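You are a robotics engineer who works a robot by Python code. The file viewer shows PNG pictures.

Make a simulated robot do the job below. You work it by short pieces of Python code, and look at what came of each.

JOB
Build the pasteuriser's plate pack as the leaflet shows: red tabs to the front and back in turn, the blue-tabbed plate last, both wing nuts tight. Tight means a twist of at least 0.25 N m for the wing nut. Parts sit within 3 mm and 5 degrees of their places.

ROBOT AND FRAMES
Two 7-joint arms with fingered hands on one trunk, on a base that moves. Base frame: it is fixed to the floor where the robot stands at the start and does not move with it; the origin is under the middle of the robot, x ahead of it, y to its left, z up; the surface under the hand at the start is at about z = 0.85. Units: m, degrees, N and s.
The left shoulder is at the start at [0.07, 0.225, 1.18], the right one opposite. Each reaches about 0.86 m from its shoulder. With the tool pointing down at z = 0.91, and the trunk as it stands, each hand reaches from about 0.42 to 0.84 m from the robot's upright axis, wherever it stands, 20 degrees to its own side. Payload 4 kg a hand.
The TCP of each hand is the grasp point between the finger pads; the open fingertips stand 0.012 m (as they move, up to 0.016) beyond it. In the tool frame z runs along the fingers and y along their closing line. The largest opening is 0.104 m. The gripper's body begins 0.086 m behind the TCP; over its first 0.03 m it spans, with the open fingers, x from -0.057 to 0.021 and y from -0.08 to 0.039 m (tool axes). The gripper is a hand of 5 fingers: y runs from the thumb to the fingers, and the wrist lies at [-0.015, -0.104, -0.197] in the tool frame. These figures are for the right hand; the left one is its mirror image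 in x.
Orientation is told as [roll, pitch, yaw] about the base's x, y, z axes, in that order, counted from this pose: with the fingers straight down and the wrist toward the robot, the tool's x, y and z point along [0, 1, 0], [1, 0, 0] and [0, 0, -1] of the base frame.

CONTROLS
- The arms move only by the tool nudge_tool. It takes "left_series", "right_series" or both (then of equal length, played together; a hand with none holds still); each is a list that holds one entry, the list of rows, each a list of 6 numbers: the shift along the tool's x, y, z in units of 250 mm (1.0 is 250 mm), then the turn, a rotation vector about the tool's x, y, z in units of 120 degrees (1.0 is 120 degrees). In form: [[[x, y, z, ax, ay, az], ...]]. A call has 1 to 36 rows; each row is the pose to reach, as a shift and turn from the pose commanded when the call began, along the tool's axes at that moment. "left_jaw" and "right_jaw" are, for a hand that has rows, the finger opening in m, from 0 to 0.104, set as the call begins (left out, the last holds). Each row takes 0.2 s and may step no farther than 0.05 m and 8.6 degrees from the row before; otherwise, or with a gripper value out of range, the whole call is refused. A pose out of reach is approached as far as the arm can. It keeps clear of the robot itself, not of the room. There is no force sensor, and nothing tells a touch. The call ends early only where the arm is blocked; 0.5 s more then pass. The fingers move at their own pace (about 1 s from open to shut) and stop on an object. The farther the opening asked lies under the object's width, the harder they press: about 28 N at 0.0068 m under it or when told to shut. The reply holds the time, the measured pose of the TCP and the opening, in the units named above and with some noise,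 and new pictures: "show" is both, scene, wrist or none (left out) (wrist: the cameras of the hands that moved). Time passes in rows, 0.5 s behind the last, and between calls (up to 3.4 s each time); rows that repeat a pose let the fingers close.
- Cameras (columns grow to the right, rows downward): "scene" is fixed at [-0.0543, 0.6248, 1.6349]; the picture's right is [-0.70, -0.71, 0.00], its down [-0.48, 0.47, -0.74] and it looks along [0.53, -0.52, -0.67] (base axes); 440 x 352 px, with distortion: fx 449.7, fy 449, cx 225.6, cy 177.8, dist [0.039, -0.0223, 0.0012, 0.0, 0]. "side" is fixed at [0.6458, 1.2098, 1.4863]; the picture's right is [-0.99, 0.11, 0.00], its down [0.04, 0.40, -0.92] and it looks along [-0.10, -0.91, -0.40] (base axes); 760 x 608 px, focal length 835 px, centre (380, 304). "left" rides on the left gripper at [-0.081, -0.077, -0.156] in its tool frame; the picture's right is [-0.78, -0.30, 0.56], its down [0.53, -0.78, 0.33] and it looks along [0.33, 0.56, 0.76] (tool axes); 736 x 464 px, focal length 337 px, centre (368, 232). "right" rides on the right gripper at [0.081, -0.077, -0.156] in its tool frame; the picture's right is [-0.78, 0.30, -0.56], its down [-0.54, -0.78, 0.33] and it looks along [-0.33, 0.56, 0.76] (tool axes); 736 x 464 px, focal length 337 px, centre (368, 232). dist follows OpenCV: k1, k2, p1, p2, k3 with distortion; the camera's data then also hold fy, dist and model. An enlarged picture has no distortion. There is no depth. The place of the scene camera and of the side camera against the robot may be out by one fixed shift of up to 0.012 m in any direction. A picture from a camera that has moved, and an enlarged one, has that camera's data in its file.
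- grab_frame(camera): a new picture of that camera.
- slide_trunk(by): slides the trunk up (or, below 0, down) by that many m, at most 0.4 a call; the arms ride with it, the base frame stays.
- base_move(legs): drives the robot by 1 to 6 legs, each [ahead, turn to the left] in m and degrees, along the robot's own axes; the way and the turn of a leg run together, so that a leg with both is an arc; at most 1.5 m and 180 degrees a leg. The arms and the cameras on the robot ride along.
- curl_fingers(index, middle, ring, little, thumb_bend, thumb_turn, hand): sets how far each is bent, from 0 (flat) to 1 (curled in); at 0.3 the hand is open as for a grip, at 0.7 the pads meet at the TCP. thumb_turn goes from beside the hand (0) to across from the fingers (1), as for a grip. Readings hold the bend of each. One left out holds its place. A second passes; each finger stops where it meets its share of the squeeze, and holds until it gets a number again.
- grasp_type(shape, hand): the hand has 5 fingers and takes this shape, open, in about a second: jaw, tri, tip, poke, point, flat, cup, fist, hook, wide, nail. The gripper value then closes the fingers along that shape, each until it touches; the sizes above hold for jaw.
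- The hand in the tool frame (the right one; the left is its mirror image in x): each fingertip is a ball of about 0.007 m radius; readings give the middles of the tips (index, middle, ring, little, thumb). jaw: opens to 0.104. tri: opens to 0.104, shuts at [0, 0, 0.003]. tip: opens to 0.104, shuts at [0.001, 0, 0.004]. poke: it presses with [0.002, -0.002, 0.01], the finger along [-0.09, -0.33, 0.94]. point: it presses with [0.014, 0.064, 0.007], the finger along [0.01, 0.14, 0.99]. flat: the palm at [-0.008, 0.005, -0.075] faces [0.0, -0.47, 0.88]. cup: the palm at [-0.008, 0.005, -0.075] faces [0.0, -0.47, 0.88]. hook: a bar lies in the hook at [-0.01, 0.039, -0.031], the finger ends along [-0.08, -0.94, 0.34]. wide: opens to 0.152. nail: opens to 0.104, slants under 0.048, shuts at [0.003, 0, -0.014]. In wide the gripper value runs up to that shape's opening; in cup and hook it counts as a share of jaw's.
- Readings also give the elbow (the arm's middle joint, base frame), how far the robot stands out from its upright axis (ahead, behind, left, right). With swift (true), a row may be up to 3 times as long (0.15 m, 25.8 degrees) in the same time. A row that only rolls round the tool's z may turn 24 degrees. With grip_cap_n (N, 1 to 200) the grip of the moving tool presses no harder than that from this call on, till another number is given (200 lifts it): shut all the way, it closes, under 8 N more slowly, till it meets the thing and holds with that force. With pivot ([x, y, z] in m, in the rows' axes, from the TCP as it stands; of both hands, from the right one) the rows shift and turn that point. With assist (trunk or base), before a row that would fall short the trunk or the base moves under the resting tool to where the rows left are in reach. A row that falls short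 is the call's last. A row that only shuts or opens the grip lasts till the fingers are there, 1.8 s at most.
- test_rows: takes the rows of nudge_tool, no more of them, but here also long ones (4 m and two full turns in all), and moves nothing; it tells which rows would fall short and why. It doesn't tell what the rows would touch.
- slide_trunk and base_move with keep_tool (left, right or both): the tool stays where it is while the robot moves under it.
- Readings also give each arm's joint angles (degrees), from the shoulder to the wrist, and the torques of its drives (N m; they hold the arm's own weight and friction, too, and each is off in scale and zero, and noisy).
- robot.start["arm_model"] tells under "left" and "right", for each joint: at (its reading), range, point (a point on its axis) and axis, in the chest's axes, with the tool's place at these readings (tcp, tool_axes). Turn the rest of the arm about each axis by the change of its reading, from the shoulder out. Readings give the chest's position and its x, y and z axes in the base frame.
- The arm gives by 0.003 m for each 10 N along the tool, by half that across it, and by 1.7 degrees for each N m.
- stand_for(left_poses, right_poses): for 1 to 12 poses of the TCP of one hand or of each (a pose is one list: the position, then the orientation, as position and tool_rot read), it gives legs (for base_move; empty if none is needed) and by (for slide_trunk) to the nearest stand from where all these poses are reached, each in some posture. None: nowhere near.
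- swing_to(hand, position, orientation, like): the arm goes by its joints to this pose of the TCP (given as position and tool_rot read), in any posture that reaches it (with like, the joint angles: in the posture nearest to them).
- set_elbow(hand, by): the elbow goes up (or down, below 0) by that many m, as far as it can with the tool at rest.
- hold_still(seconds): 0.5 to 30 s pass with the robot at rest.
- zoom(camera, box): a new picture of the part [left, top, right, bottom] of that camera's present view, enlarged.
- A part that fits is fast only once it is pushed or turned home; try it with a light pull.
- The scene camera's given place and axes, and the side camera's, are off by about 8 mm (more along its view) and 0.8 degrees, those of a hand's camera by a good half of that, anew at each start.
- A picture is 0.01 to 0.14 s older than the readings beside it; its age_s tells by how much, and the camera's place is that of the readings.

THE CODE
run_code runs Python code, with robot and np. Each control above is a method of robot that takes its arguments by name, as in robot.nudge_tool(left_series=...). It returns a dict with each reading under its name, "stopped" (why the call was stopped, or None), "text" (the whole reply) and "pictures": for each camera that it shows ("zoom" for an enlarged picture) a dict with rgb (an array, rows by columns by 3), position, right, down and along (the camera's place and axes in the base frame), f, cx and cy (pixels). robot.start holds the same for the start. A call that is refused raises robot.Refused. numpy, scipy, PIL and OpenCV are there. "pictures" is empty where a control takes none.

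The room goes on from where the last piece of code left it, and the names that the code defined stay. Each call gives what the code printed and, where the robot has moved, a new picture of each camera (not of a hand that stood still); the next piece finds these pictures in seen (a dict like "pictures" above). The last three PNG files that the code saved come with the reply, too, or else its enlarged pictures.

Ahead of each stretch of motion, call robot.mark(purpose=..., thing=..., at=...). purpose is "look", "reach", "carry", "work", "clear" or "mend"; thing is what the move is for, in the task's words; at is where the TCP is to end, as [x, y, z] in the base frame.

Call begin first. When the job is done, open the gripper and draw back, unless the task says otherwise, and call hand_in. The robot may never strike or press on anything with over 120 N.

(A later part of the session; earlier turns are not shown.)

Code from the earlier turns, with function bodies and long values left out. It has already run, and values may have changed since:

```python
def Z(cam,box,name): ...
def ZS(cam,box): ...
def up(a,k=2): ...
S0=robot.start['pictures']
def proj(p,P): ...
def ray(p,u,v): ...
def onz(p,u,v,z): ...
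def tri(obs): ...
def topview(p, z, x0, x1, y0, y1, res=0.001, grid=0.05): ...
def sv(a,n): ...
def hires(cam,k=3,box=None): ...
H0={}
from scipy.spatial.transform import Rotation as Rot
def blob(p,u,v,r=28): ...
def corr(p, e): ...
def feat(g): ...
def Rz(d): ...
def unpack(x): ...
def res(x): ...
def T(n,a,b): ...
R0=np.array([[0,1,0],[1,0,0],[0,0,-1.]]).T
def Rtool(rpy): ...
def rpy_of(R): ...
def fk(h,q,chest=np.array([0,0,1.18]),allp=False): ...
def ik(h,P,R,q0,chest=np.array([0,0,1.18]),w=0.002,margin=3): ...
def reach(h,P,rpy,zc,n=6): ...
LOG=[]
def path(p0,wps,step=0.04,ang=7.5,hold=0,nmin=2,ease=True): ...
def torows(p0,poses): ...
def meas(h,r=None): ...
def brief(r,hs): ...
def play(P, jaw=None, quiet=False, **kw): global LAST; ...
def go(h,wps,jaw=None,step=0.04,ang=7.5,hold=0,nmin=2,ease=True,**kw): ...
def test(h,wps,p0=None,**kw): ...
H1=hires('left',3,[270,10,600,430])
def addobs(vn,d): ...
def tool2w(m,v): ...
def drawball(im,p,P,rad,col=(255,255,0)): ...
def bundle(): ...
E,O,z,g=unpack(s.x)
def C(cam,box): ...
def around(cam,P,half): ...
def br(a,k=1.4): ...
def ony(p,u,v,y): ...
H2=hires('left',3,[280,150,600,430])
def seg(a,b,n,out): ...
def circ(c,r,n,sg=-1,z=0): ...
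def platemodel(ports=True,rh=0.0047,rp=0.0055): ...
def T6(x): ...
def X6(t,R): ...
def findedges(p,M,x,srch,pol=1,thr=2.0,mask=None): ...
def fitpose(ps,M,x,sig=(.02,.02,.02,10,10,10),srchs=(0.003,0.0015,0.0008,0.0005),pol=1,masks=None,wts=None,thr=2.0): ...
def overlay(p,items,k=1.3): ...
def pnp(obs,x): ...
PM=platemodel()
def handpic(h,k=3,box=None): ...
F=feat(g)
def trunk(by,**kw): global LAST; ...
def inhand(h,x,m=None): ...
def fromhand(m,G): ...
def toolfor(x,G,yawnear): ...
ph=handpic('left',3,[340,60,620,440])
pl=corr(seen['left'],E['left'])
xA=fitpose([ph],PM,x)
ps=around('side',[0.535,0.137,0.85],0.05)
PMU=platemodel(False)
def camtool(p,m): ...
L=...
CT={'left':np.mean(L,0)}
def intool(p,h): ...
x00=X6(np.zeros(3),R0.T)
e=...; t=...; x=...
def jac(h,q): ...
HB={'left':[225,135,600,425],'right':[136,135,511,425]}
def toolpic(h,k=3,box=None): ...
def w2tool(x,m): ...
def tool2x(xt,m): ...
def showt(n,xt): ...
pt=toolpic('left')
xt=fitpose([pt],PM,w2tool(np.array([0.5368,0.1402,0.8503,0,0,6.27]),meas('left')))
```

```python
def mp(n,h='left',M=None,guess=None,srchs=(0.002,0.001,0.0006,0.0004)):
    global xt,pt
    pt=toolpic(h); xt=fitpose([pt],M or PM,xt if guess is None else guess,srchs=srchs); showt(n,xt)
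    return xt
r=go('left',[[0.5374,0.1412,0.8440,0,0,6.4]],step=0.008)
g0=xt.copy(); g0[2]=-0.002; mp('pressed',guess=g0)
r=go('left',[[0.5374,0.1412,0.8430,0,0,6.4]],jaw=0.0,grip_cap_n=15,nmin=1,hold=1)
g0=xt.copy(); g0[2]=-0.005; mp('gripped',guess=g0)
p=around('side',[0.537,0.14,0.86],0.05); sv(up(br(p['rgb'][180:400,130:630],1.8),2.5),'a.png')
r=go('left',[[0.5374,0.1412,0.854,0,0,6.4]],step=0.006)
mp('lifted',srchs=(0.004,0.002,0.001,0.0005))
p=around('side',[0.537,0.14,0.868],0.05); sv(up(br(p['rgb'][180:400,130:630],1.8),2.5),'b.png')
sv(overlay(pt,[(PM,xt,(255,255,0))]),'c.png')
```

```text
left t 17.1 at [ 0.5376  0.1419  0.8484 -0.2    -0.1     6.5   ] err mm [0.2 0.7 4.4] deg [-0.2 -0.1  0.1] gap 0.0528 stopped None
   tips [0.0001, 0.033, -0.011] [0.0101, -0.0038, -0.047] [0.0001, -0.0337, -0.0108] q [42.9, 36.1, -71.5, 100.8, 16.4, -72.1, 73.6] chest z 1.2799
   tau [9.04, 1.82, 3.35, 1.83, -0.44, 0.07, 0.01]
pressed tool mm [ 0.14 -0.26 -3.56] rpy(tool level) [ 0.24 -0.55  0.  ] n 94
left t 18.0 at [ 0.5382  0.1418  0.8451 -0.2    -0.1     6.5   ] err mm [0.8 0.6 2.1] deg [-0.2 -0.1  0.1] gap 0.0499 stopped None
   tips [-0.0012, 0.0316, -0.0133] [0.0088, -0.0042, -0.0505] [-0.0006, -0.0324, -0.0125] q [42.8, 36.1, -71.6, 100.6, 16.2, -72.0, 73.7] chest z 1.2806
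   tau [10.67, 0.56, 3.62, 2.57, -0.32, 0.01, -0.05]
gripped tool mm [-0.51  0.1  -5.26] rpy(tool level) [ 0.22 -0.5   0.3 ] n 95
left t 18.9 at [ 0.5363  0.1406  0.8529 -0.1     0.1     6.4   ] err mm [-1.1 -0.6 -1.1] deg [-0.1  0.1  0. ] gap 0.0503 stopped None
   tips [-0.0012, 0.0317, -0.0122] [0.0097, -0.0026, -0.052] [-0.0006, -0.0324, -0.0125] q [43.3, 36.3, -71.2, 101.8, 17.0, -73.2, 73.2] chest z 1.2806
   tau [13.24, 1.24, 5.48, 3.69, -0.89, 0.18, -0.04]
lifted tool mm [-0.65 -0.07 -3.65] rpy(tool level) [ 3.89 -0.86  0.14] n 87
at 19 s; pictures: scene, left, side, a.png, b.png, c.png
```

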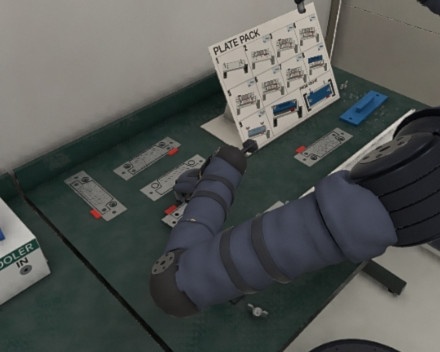

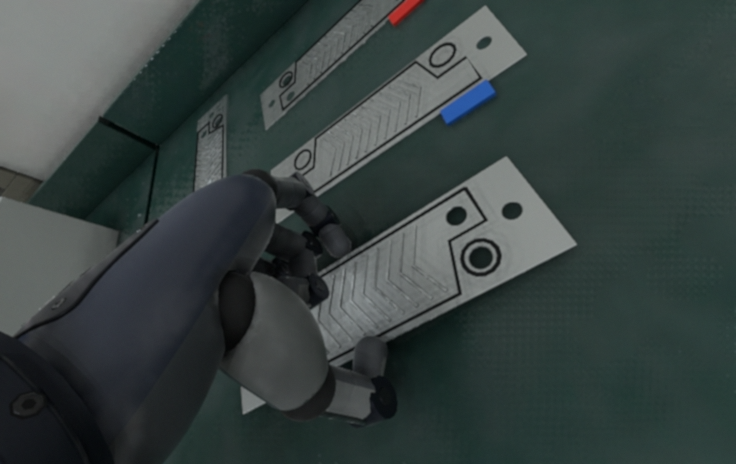

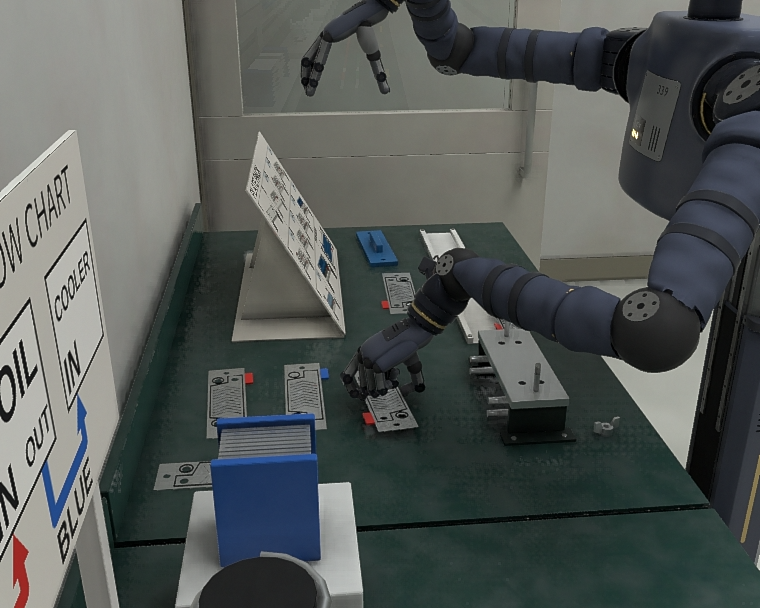

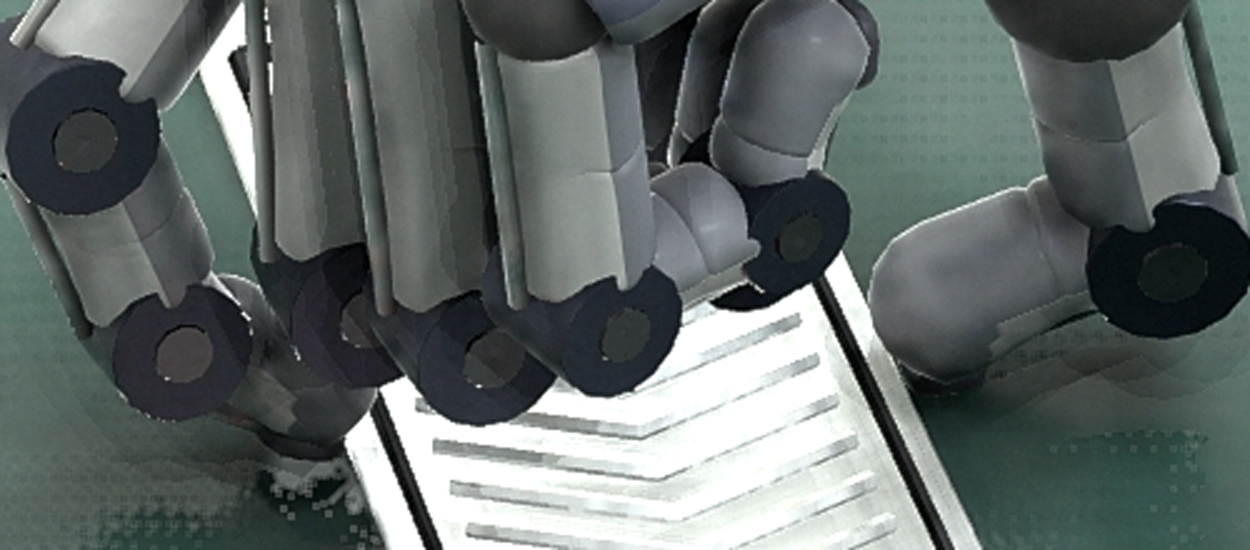

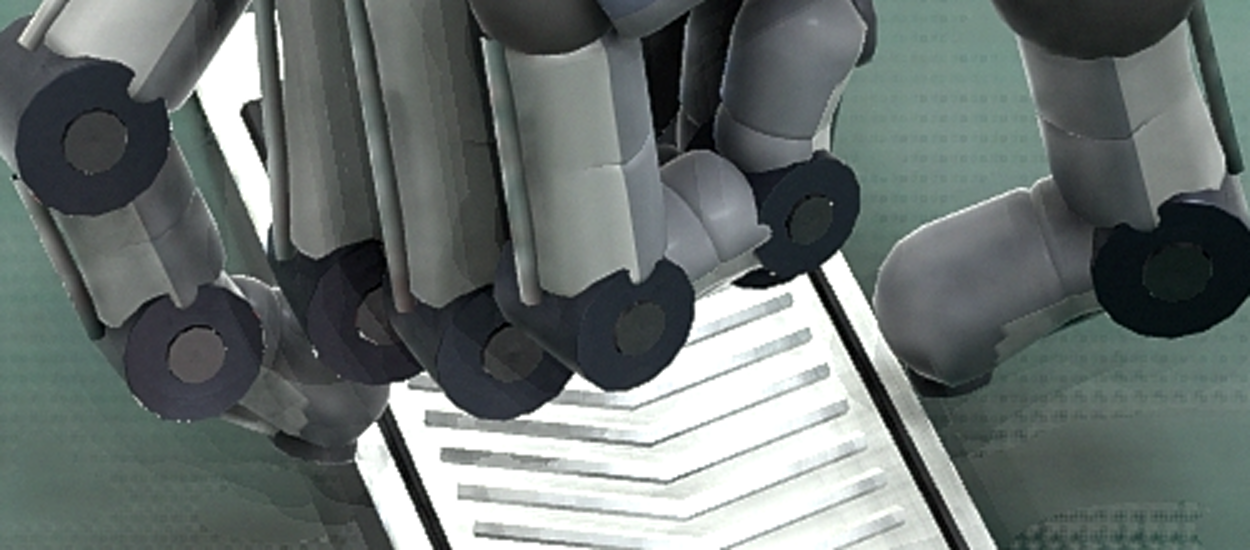

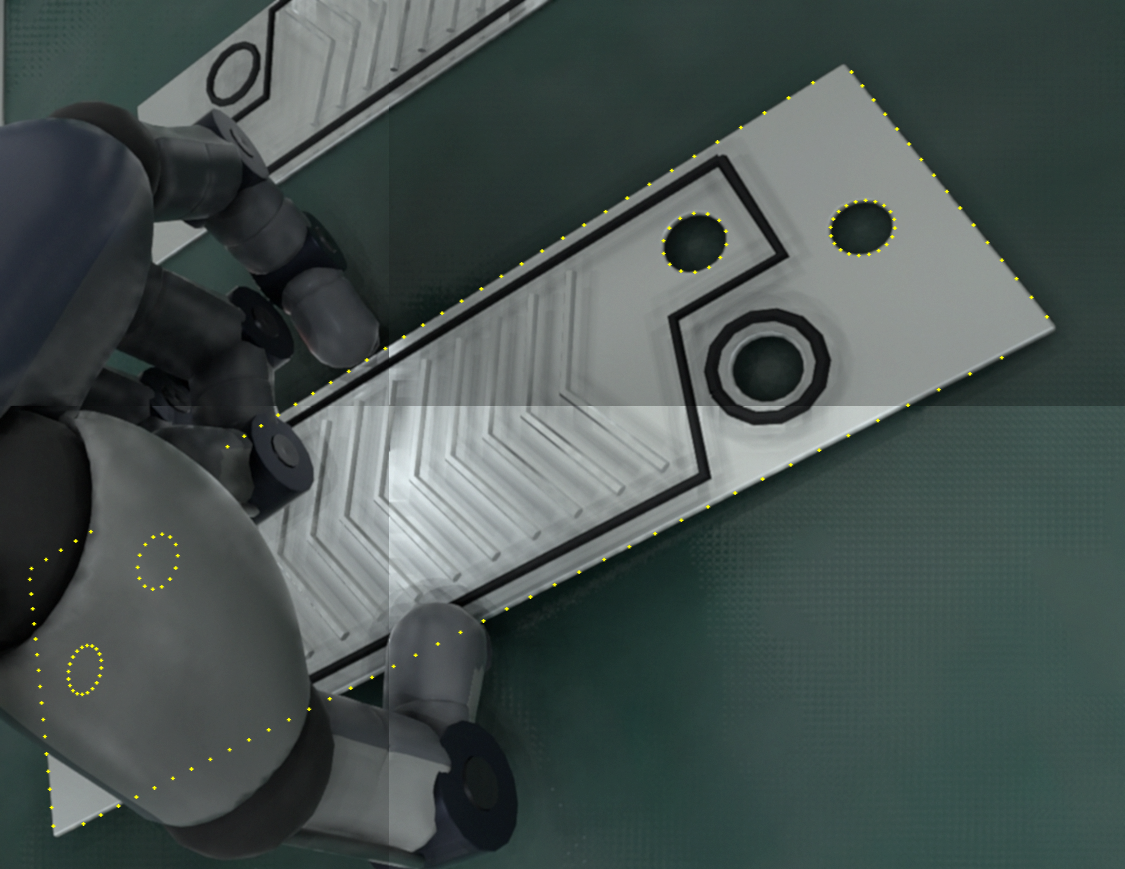

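```python
r=go('left',[[0.5374,0.1412,0.862,0,0,6.4]],step=0.006)
mp('lifted',srchs=(0.004,0.002,0.001,0.0005))
for i in range(2):
    r=robot.hold_still(seconds=1.5); LAST=r; print(r['time'],r['left_finger_gap'],r['left_fingertips'][0],r['left_fingertips'][4])
    mp('hold',srchs=(0.004,0.002,0.001,0.0005))
    if r['left_finger_gap']<0.045: break
p=around('side',[0.537,0.14,0.876],0.05); sv(up(br(p['rgb'][180:400,130:630],1.8),2.5),'b.png')
```

```text
left t 19.8 at [ 0.5365  0.1416  0.8623 -0.1     0.1     6.4   ] err mm [-0.9  0.4  0.3] deg [-0.1  0.1  0. ] gap 0.0306 stopped None
   tips [-0.0028, 0.0169, -0.0159] [0.0092, -0.0038, -0.0553] [-0.0021, -0.0192, -0.0161] q [43.8, 36.6, -70.7, 102.8, 17.7, -74.2, 72.9] chest z 1.2806
   tau [12.19, 1.22, 5.14, 3.68, -0.99, 0.27, 0.03]
lifted tool mm [-0.87  7.93 10.14] rpy(tool level) [ 0.22 -0.7  -2.45] n 94
22.3 0.0 [-0.0044, 0.0032, -0.0134] [-0.0022, -0.0073, -0.0163]
hold tool mm [-0.75  6.78  7.38] rpy(tool level) [ 1.46  0.55 -1.97] n 64
at 22 s; pictures: scene, left, side, b.png
```

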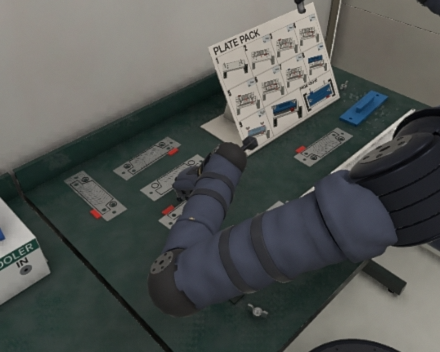

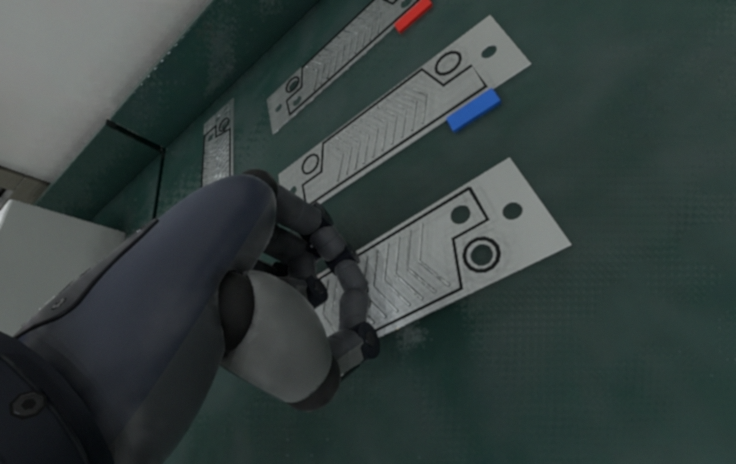

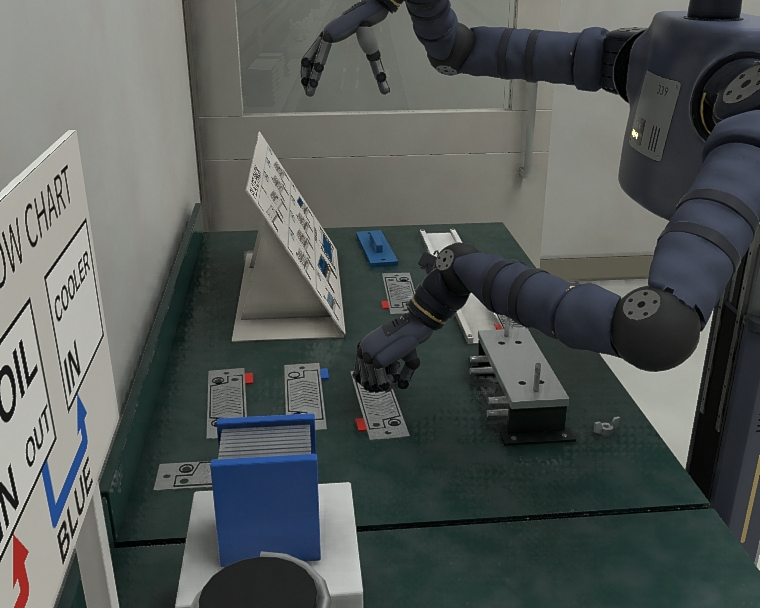

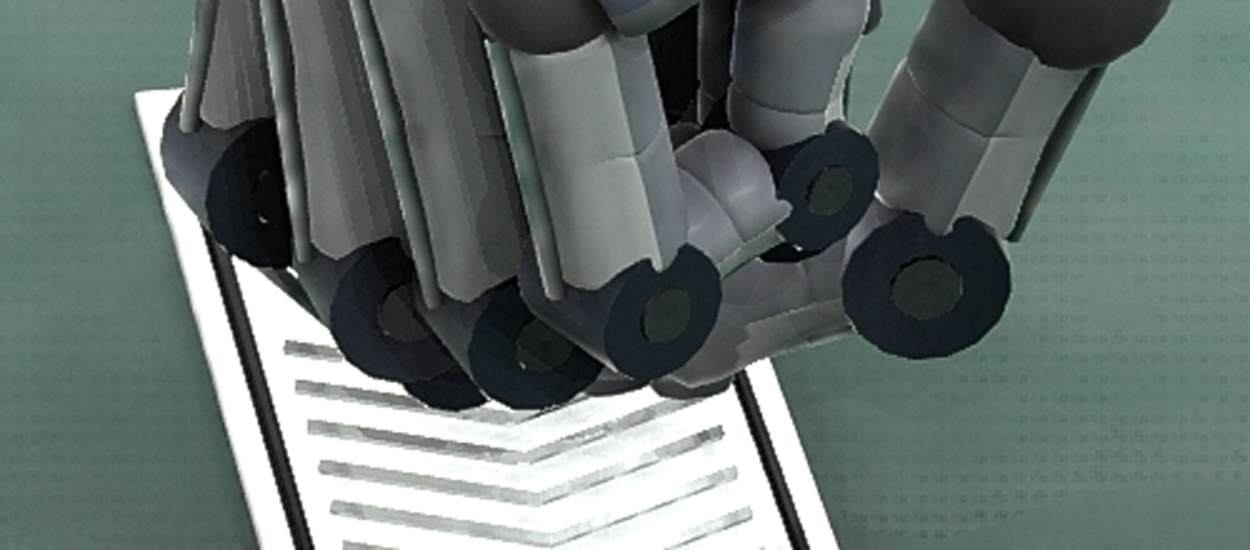

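```python
g0=xt.copy(); g0[:3]=[-0.0009,0.0079,0.0101]; g0[3:]=X6(np.zeros(3),R0.T@Rz(-2.45))[3:]
mp('now',guess=g0); xw=tool2x(xt,meas('left')); print(xw)
yaw=xw[5]; c=xw[:2]+(Rz(yaw)@[0,-0.002,0])[:2]
r=go('left',[[c[0]+0.0004,c[1],0.860,-4,0,yaw]],jaw=0.053,step=0.003,grip_cap_n=200)
r=go('left',[[c[0]+0.0004,c[1],0.8440,-4,0,yaw]],step=0.008)
mp('pressed',guess=w2tool(np.r_[xw[:2],0.852,0,0,yaw],meas('left')),srchs=(0.004,0.002,0.001,0.0005)); PT=[pt]
r=go('left',[[c[0]+0.0004,c[1],0.8430,-4,0,yaw]],jaw=0.0,grip_cap_n=5,nmin=1,hold=2)
g0=xt.copy(); g0[2]=-0.005; mp('gripped',guess=g0); PT.append(pt)
p=around('side',[0.545,0.14,0.86],0.05); sv(up(br(p['rgb'][180:400,130:630],1.8),2.5),'a.png')
```

```text
now tool mm [-0.81  7.91 10.15] rpy(tool level) [ 0.25 -0.73 -2.44] n 90
[ 0.5439  0.1419  0.8516  0.1502 -0.6345  3.9585]
left t 23.6 at [ 0.544   0.14    0.8605 -4.      0.2     4.    ] err mm [-0.5  0.1  0.5] deg [0.  0.2 0. ] gap 0.0535 stopped None
   tips [-0.0002, 0.033, -0.0103] [0.0079, -0.0049, -0.0476] [0.0001, -0.034, -0.0113] q [44.0, 38.4, -70.5, 101.6, 20.5, -67.4, 71.6] chest z 1.2807
   tau [13.03, 1.52, 5.61, 3.33, -0.83, 0.38, -0.03]
left t 24.7 at [ 0.5448  0.1403  0.8477 -4.1     0.      4.    ] err mm [0.3 0.4 3.7] deg [-0.1  0.   0. ] gap 0.0528 stopped None
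   tips [0.0003, 0.0334, -0.0098] [0.0079, -0.0049, -0.0476] [-0.0003, -0.033, -0.0123] q [42.8, 37.9, -70.7, 99.8, 19.3, -65.5, 71.8] chest z 1.2801
   tau [8.13, 1.26, 2.73, 1.41, -0.25, -0.11, -0.04]
pressed tool mm [ 1.3   0.54 -3.41] rpy(tool level) [ 4.14 -0.62 -0.16] n 103
left t 25.8 at [ 0.5441  0.1405  0.8463 -4.2    -0.2     4.1   ] err mm [-0.4  0.6  3.3] deg [-0.2 -0.2  0.1] gap 0.0506 stopped None
   tips [0.0001, 0.0317, -0.0114] [0.0072, -0.0041, -0.0516] [-0.0015, -0.0315, -0.0135] q [42.7, 37.8, -70.7, 99.7, 18.9, -65.4, 72.0] chest z 1.28
   tau [9.32, 1.19, 2.67, 1.77, -0.31, -0.06, -0.11]
gripped tool mm [ 0.8  -0.15 -5.01] rpy(tool level) [ 4.18 -0.58 -0.04] n 95
at 26 s; pictures: scene, left, side, a.png
```

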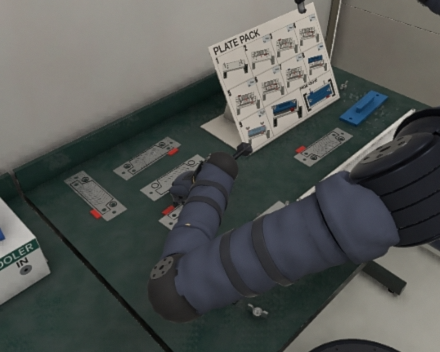

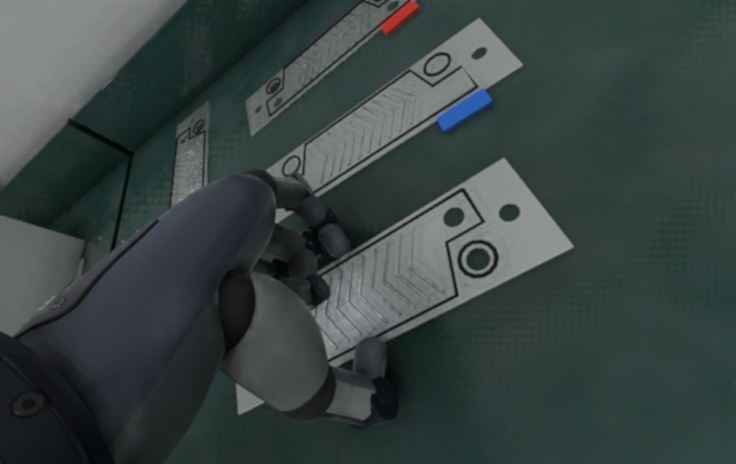

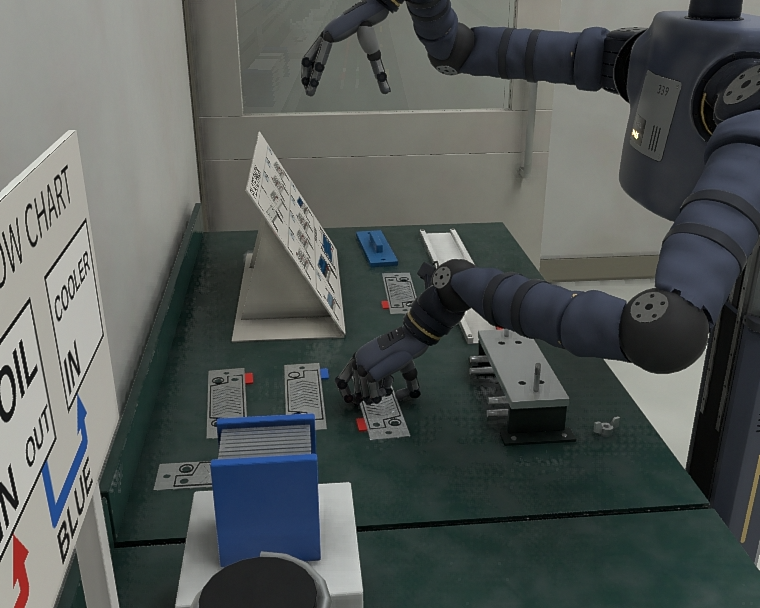

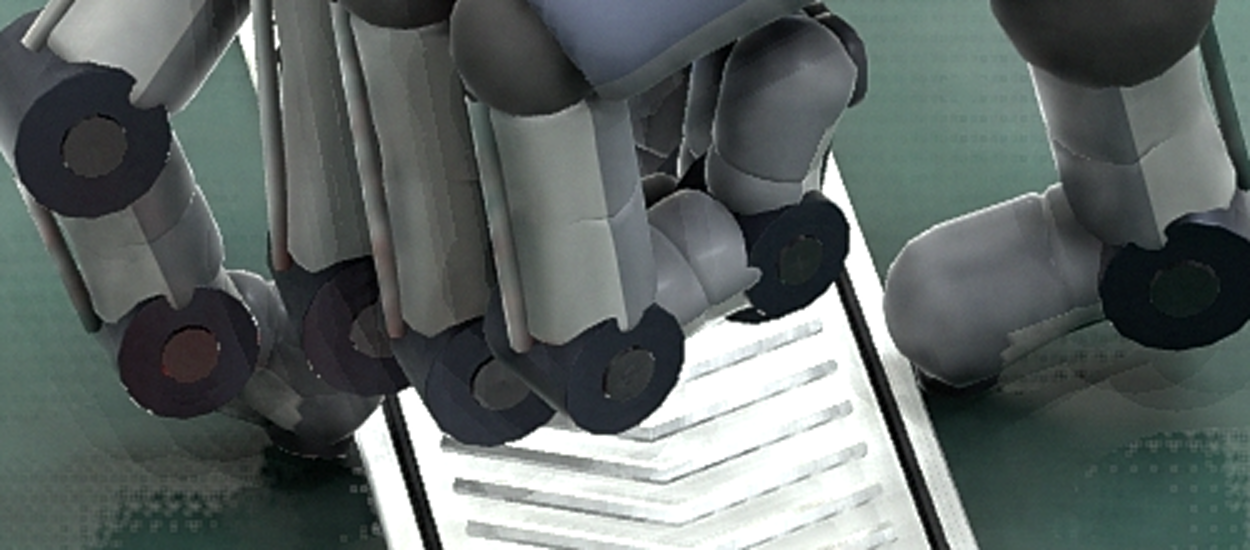

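```python
r=go('left',[[c[0]+0.0004,c[1],0.857,-4,0,yaw]],step=0.006,grip_cap_n=2.5)
mp('lifted',srchs=(0.004,0.002,0.001,0.0005)); PT.append(pt)
for i in range(2):
    if r['left_finger_gap']<0.045: break
    r=robot.hold_still(seconds=1.5); LAST=r; print(r['time'],r['left_finger_gap'],r['left_fingertips'][0],r['left_fingertips'][4])
    mp('hold',srchs=(0.004,0.002,0.001,0.0005)); PT.append(pt)
p=around('side',[0.545,0.14,0.871],0.05); sv(up(br(p['rgb'][180:400,130:630],1.8),2.5),'b.png')
```

```text
left t 27.1 at [ 0.5434  0.1394  0.8562 -4.1     0.2     4.    ] err mm [-1.1 -0.5 -0.8] deg [-0.1  0.2  0. ] gap 0.0507 stopped None
   tips [0.0001, 0.0317, -0.0114] [0.0082, -0.0034, -0.0531] [-0.0015, -0.0315, -0.0135] q [43.3, 38.2, -70.2, 101.2, 20.0, -67.0, 71.5] chest z 1.2804
   tau [13.42, 0.77, 5.72, 3.74, -0.9, 0.26, 0.03]
lifted tool mm [ 0.9   0.04 -3.09] rpy(tool level) [ 8.78 -0.9   0.32] n 87
28.6 0.0507 [0.0001, 0.0317, -0.0114] [-0.0015, -0.0315, -0.0135]
hold tool mm [ 0.91  0.06 -3.08] rpy(tool level) [ 8.76 -0.87  0.3 ] n 89
30.1 0.0507 [0.0001, 0.0317, -0.0114] [-0.0015, -0.0315, -0.0135]
hold tool mm [ 0.9   0.06 -3.07] rpy(tool level) [ 8.75 -0.89  0.3 ] n 91
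at 30 s; pictures: scene, left, side, b.png
```

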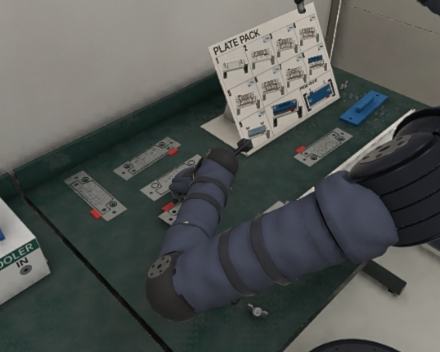

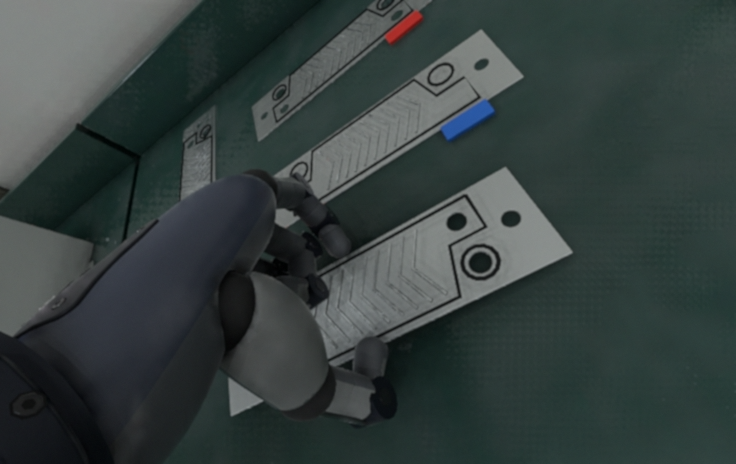

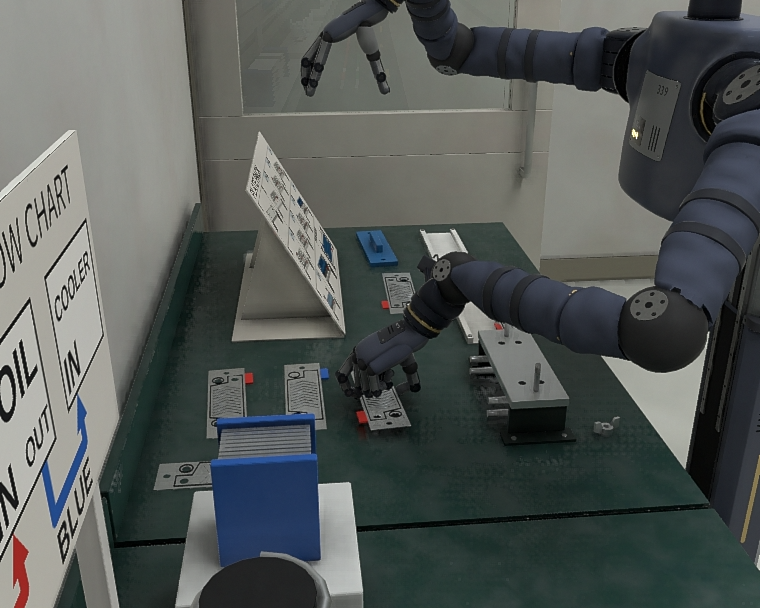

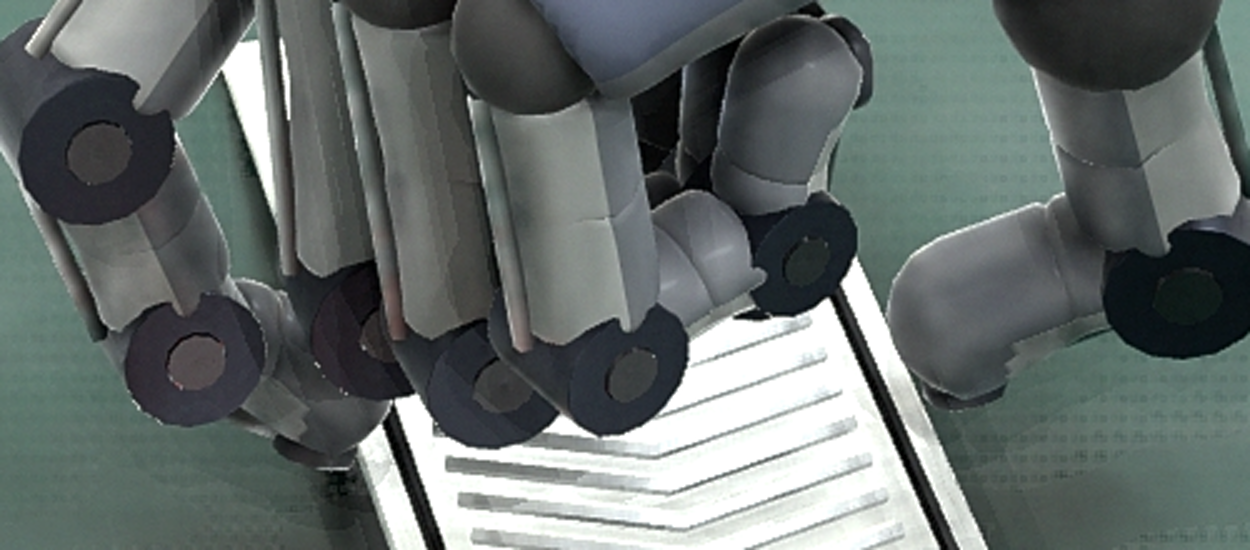

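```python
robot.mark(purpose='carry',thing='first red-tabbed plate, tab to the front',at=[0.335,0.148,0.915])
r=go('left',[[c[0]+0.0004,c[1],0.872,-4,0,yaw]],step=0.005)
pt=toolpic('left')
def scanfit(pt,xt,M,angs):
    best=None
    for a in angs:
        t,R=T6(xt); Rr=Rot.from_rotvec([0,np.radians(a),0]).as_matrix(); piv=np.array([0.004,0,t[2]])
        y=fitpose([pt],M,X6(piv+Rr@(t-piv),Rr@R),srchs=(0.003,0.0015,0.0008,0.0004)); 
        if best is None or fitpose.n>best[0]: best=(fitpose.n,y)
    fitpose.n=best[0]; return best[1]
xt=scanfit(pt,xt,PM,[0,3,6,9]); showt('up',xt)
sv(overlay(pt,[(PM,xt,(255,255,0))]),'a.png')
p=around('side',[0.545,0.14,0.886],0.05); sv(up(br(p['rgb'][100:500,130:630],1.5),2.5),'b.png')
```

```text
left t 31.6 at [ 0.5439  0.1394  0.8705 -4.1     0.2     4.    ] err mm [-0.6 -0.5 -1.5] deg [-0.1  0.2  0. ] gap 0.0507 stopped None
   tips [0.0001, 0.0317, -0.0114] [0.0082, -0.0034, -0.0531] [-0.0015, -0.0315, -0.0135] q [44.3, 38.6, -69.4, 103.0, 21.4, -68.9, 70.9] chest z 1.2804
   tau [13.57, 1.68, 5.71, 3.67, -0.82, 0.25, -0.01]
up tool mm [ 1.12 -0.32 -2.94] rpy(tool level) [17.45 -0.49  0.57] n 76
at 32 s; pictures: scene, left, side, a.png, b.png
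```

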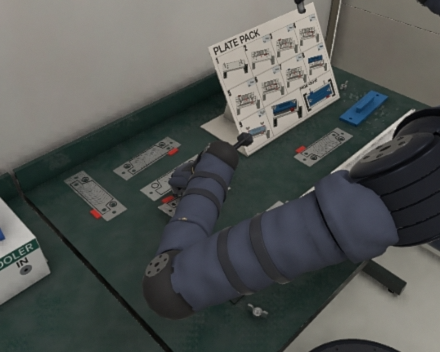

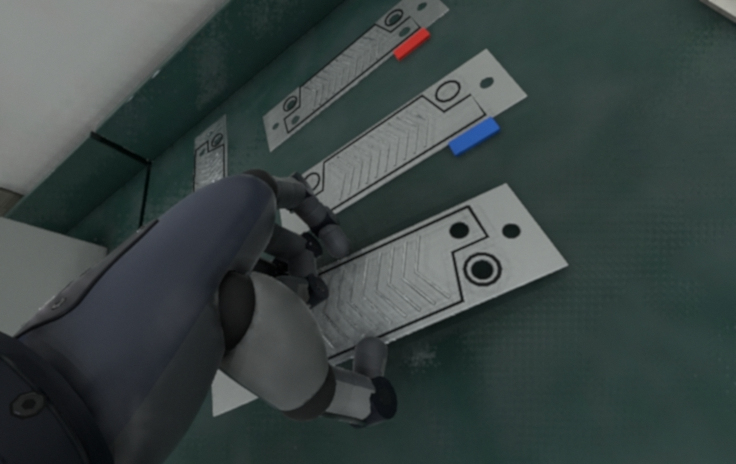

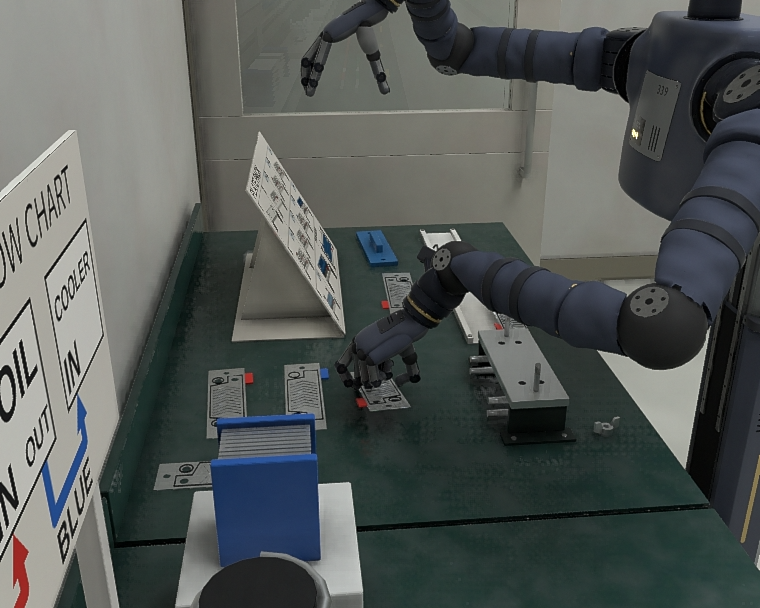

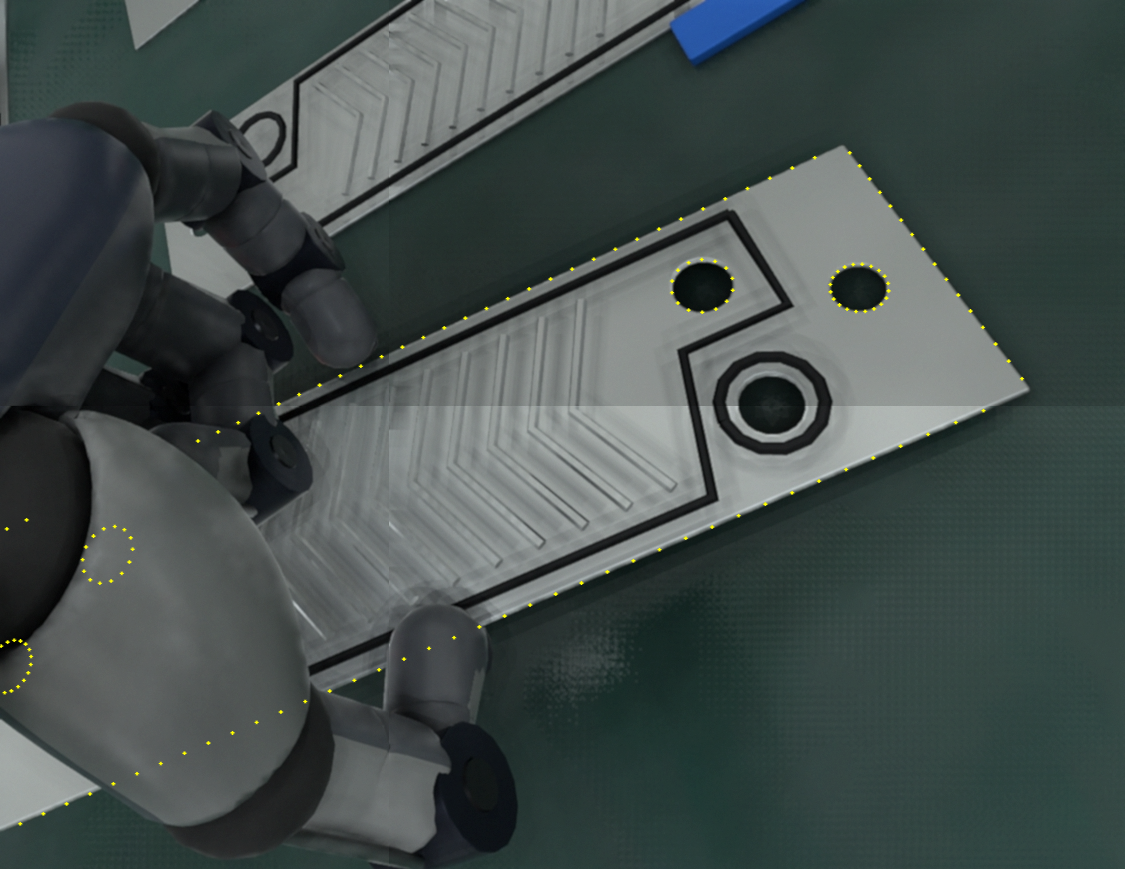

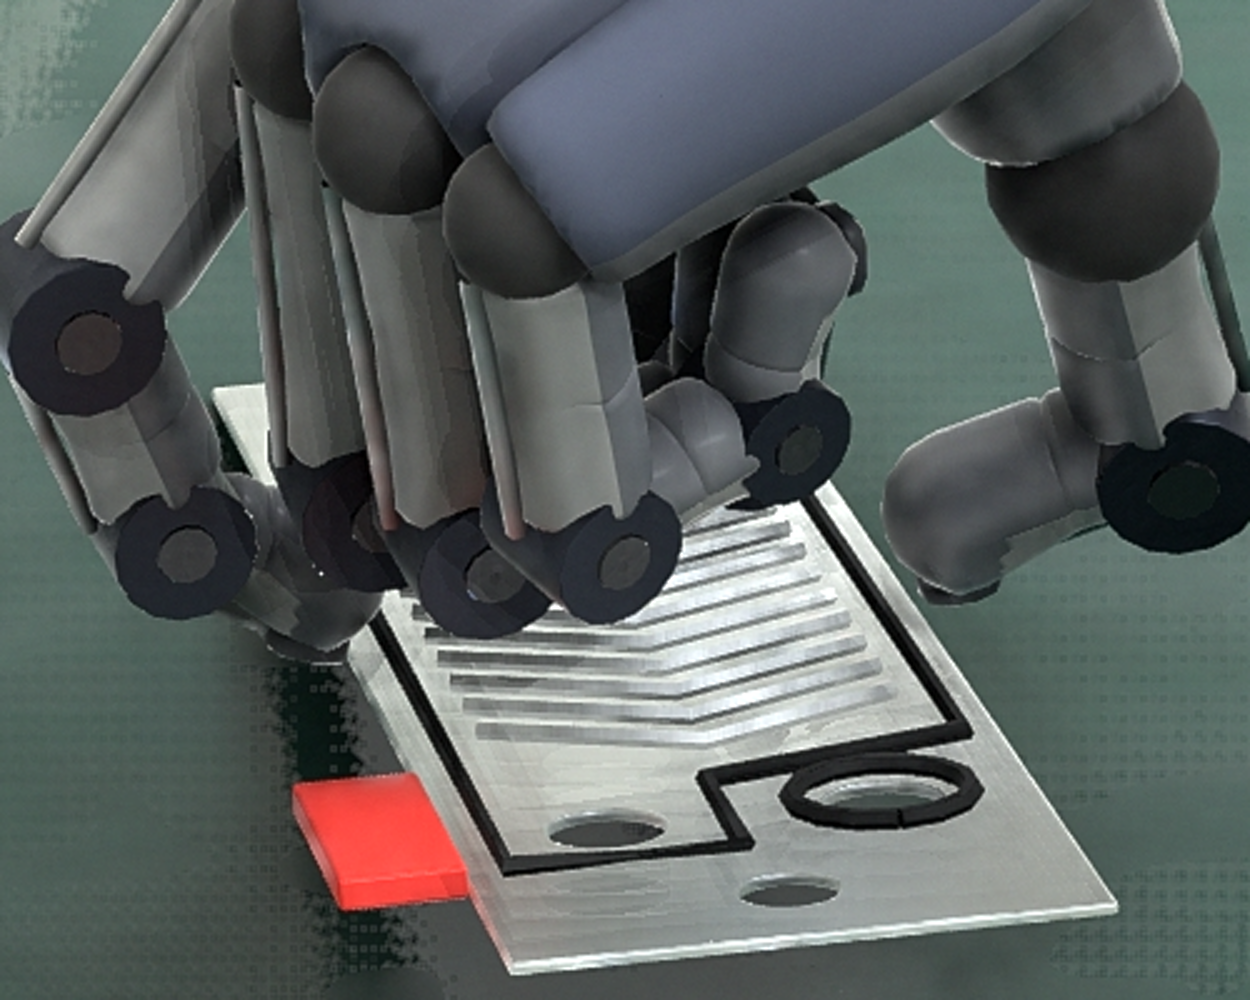

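```python
r=go('left',[[c[0]+0.0004,c[1],0.872,-13,0,yaw]],step=0.005,ang=2.5)
pt=toolpic('left',3,[190,135,600,440])
xt=scanfit(pt,xt,PM,[0,3,6,9]); showt('up',xt); print(tool2x(xt,meas('left')))
p=around('side',[0.545,0.14,0.886],0.05); sv(up(br(p['rgb'][100:500,130:630],1.5),2.5),'b.png')
```

```text
left t 33.1 at [  0.5454   0.1398   0.8722 -12.9     -0.1      3.9   ] err mm [ 0.9 -0.1  0.2] deg [ 0.1 -0.1 -0.1] gap 0.0507 stopped None
   tips [0.0001, 0.0317, -0.0114] [0.0082, -0.0034, -0.0531] [-0.0015, -0.0315, -0.0135] q [41.9, 42.5, -67.2, 103.5, 24.6, -59.0, 72.8] chest z 1.2801
   tau [12.29, 2.35, 6.08, 3.39, -0.76, 0.55, -0.01]
up tool mm [ 1.66 -0.41 -2.37] rpy(tool level) [26.  -0.2  0.7] n 80
[ 0.5448  0.1419  0.8741 13.0992 -0.14    4.6293]
at 33 s; pictures: scene, left, side, b.png
```

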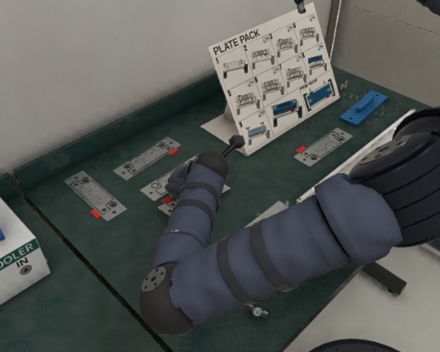

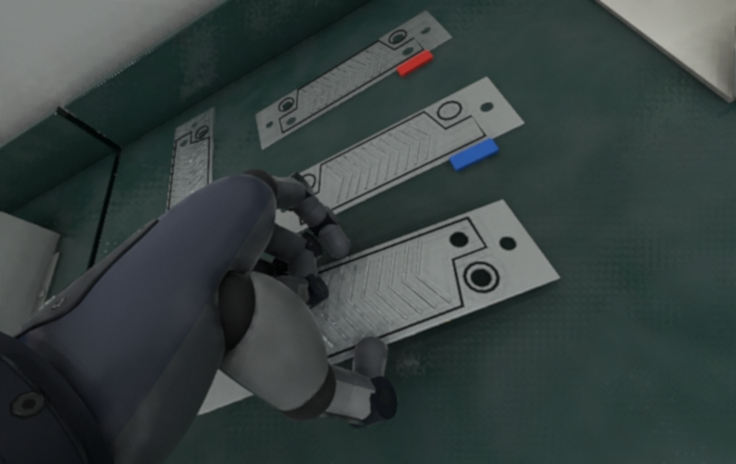

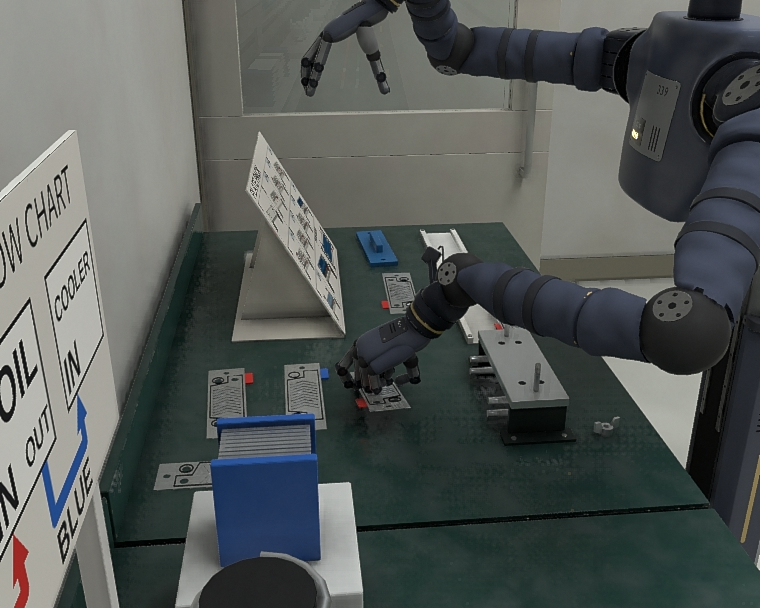

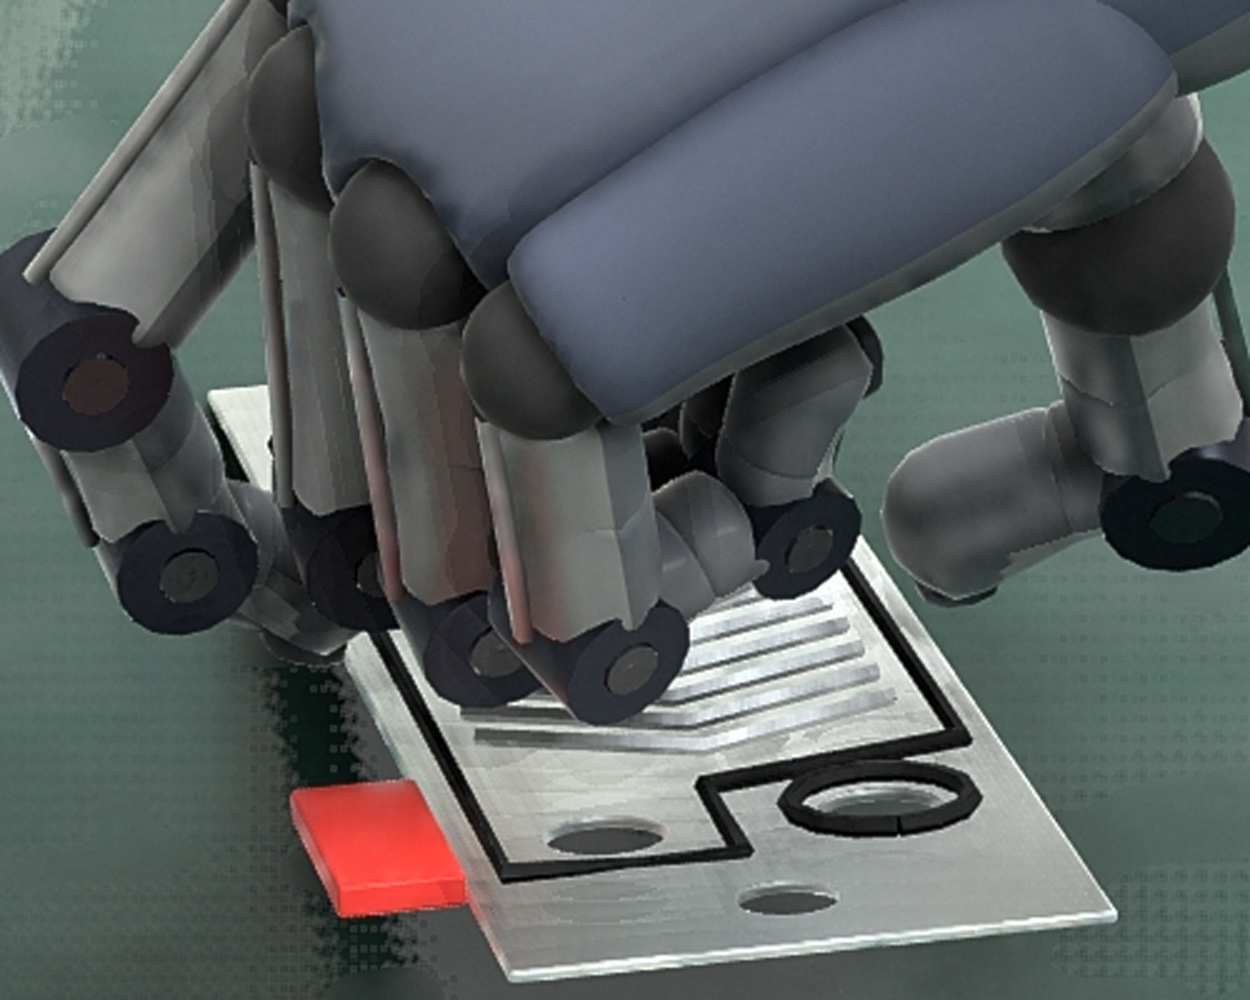

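```python
robot.mark(purpose='mend',thing='first red-tabbed plate, swings in the nail pinch',at=[0.545,0.142,0.89])
r=go('left',[[c[0]+0.0004,c[1],0.8485,0,0,yaw]],step=0.006,ang=3.5)
r=go('left',[[c[0]+0.0004,c[1]+0.002,0.85,0,0,yaw],[c[0]+0.0004,c[1]+0.002,0.885,0,0,yaw]],jaw=0.066,step=0.015)
r=robot.grasp_type(shape='tri',hand='left'); LAST=r; print(r['left_fingertips'],r['left_finger_gap'])
mp('down',guess=w2tool(np.array([0.5445,0.142,0.8516,0,0,4.3]),meas('left')),srchs=(0.005,0.003,0.001,0.0005)); xw=tool2x(xt,meas('left')); print(xw)
sv(overlay(pt,[(PM,xt,(255,255,0))]),'a.png')
```

```text
left t 34.8 at [ 0.544   0.1397  0.8483 -0.2     0.      4.1   ] err mm [-0.5 -0.2 -0.2] deg [-0.2  0.   0.1] gap 0.0373 stopped None
   tips [-0.0031, 0.024, -0.0147] [0.0079, -0.0043, -0.0471] [-0.0009, -0.0249, -0.0153] q [43.7, 36.1, -71.5, 99.6, 17.8, -69.9, 70.8] chest z 1.2801
   tau [12.54, 1.58, 5.36, 3.88, -0.85, 0.25, 0.03]
left t 36.8 at [ 0.5433  0.1434  0.8846 -0.1     0.1     3.9   ] err mm [-1.2  1.5 -0.4] deg [-0.1  0.1 -0.1] gap 0.0656 stopped None
   tips [0.0004, 0.0402, -0.0007] [0.0079, -0.0043, -0.0471] [0.001, -0.0408, -0.0009] q [46.8, 37.8, -70.6, 104.1, 21.5, -74.2, 69.9] chest z 1.2808
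   tau [13.17, 1.13, 5.51, 2.9, -0.83, 0.25, 0.02]
[[-0.0082, 0.0571, 0.0029], [0.0089, 0.0559, 0.0033], [0.0246, -0.007, -0.0559], [0.036, -0.0091, -0.062], [-0.0014, -0.059, 0.0019]] 0.0938
down tool mm [ 0.34  1.8  36.51] rpy(tool level) [-3.17  3.55 -0.25] n 47
[ 0.5452  0.1437  0.848  -3.2683  3.7528  3.6476]
at 41 s; pictures: scene, left, side, a.png
```

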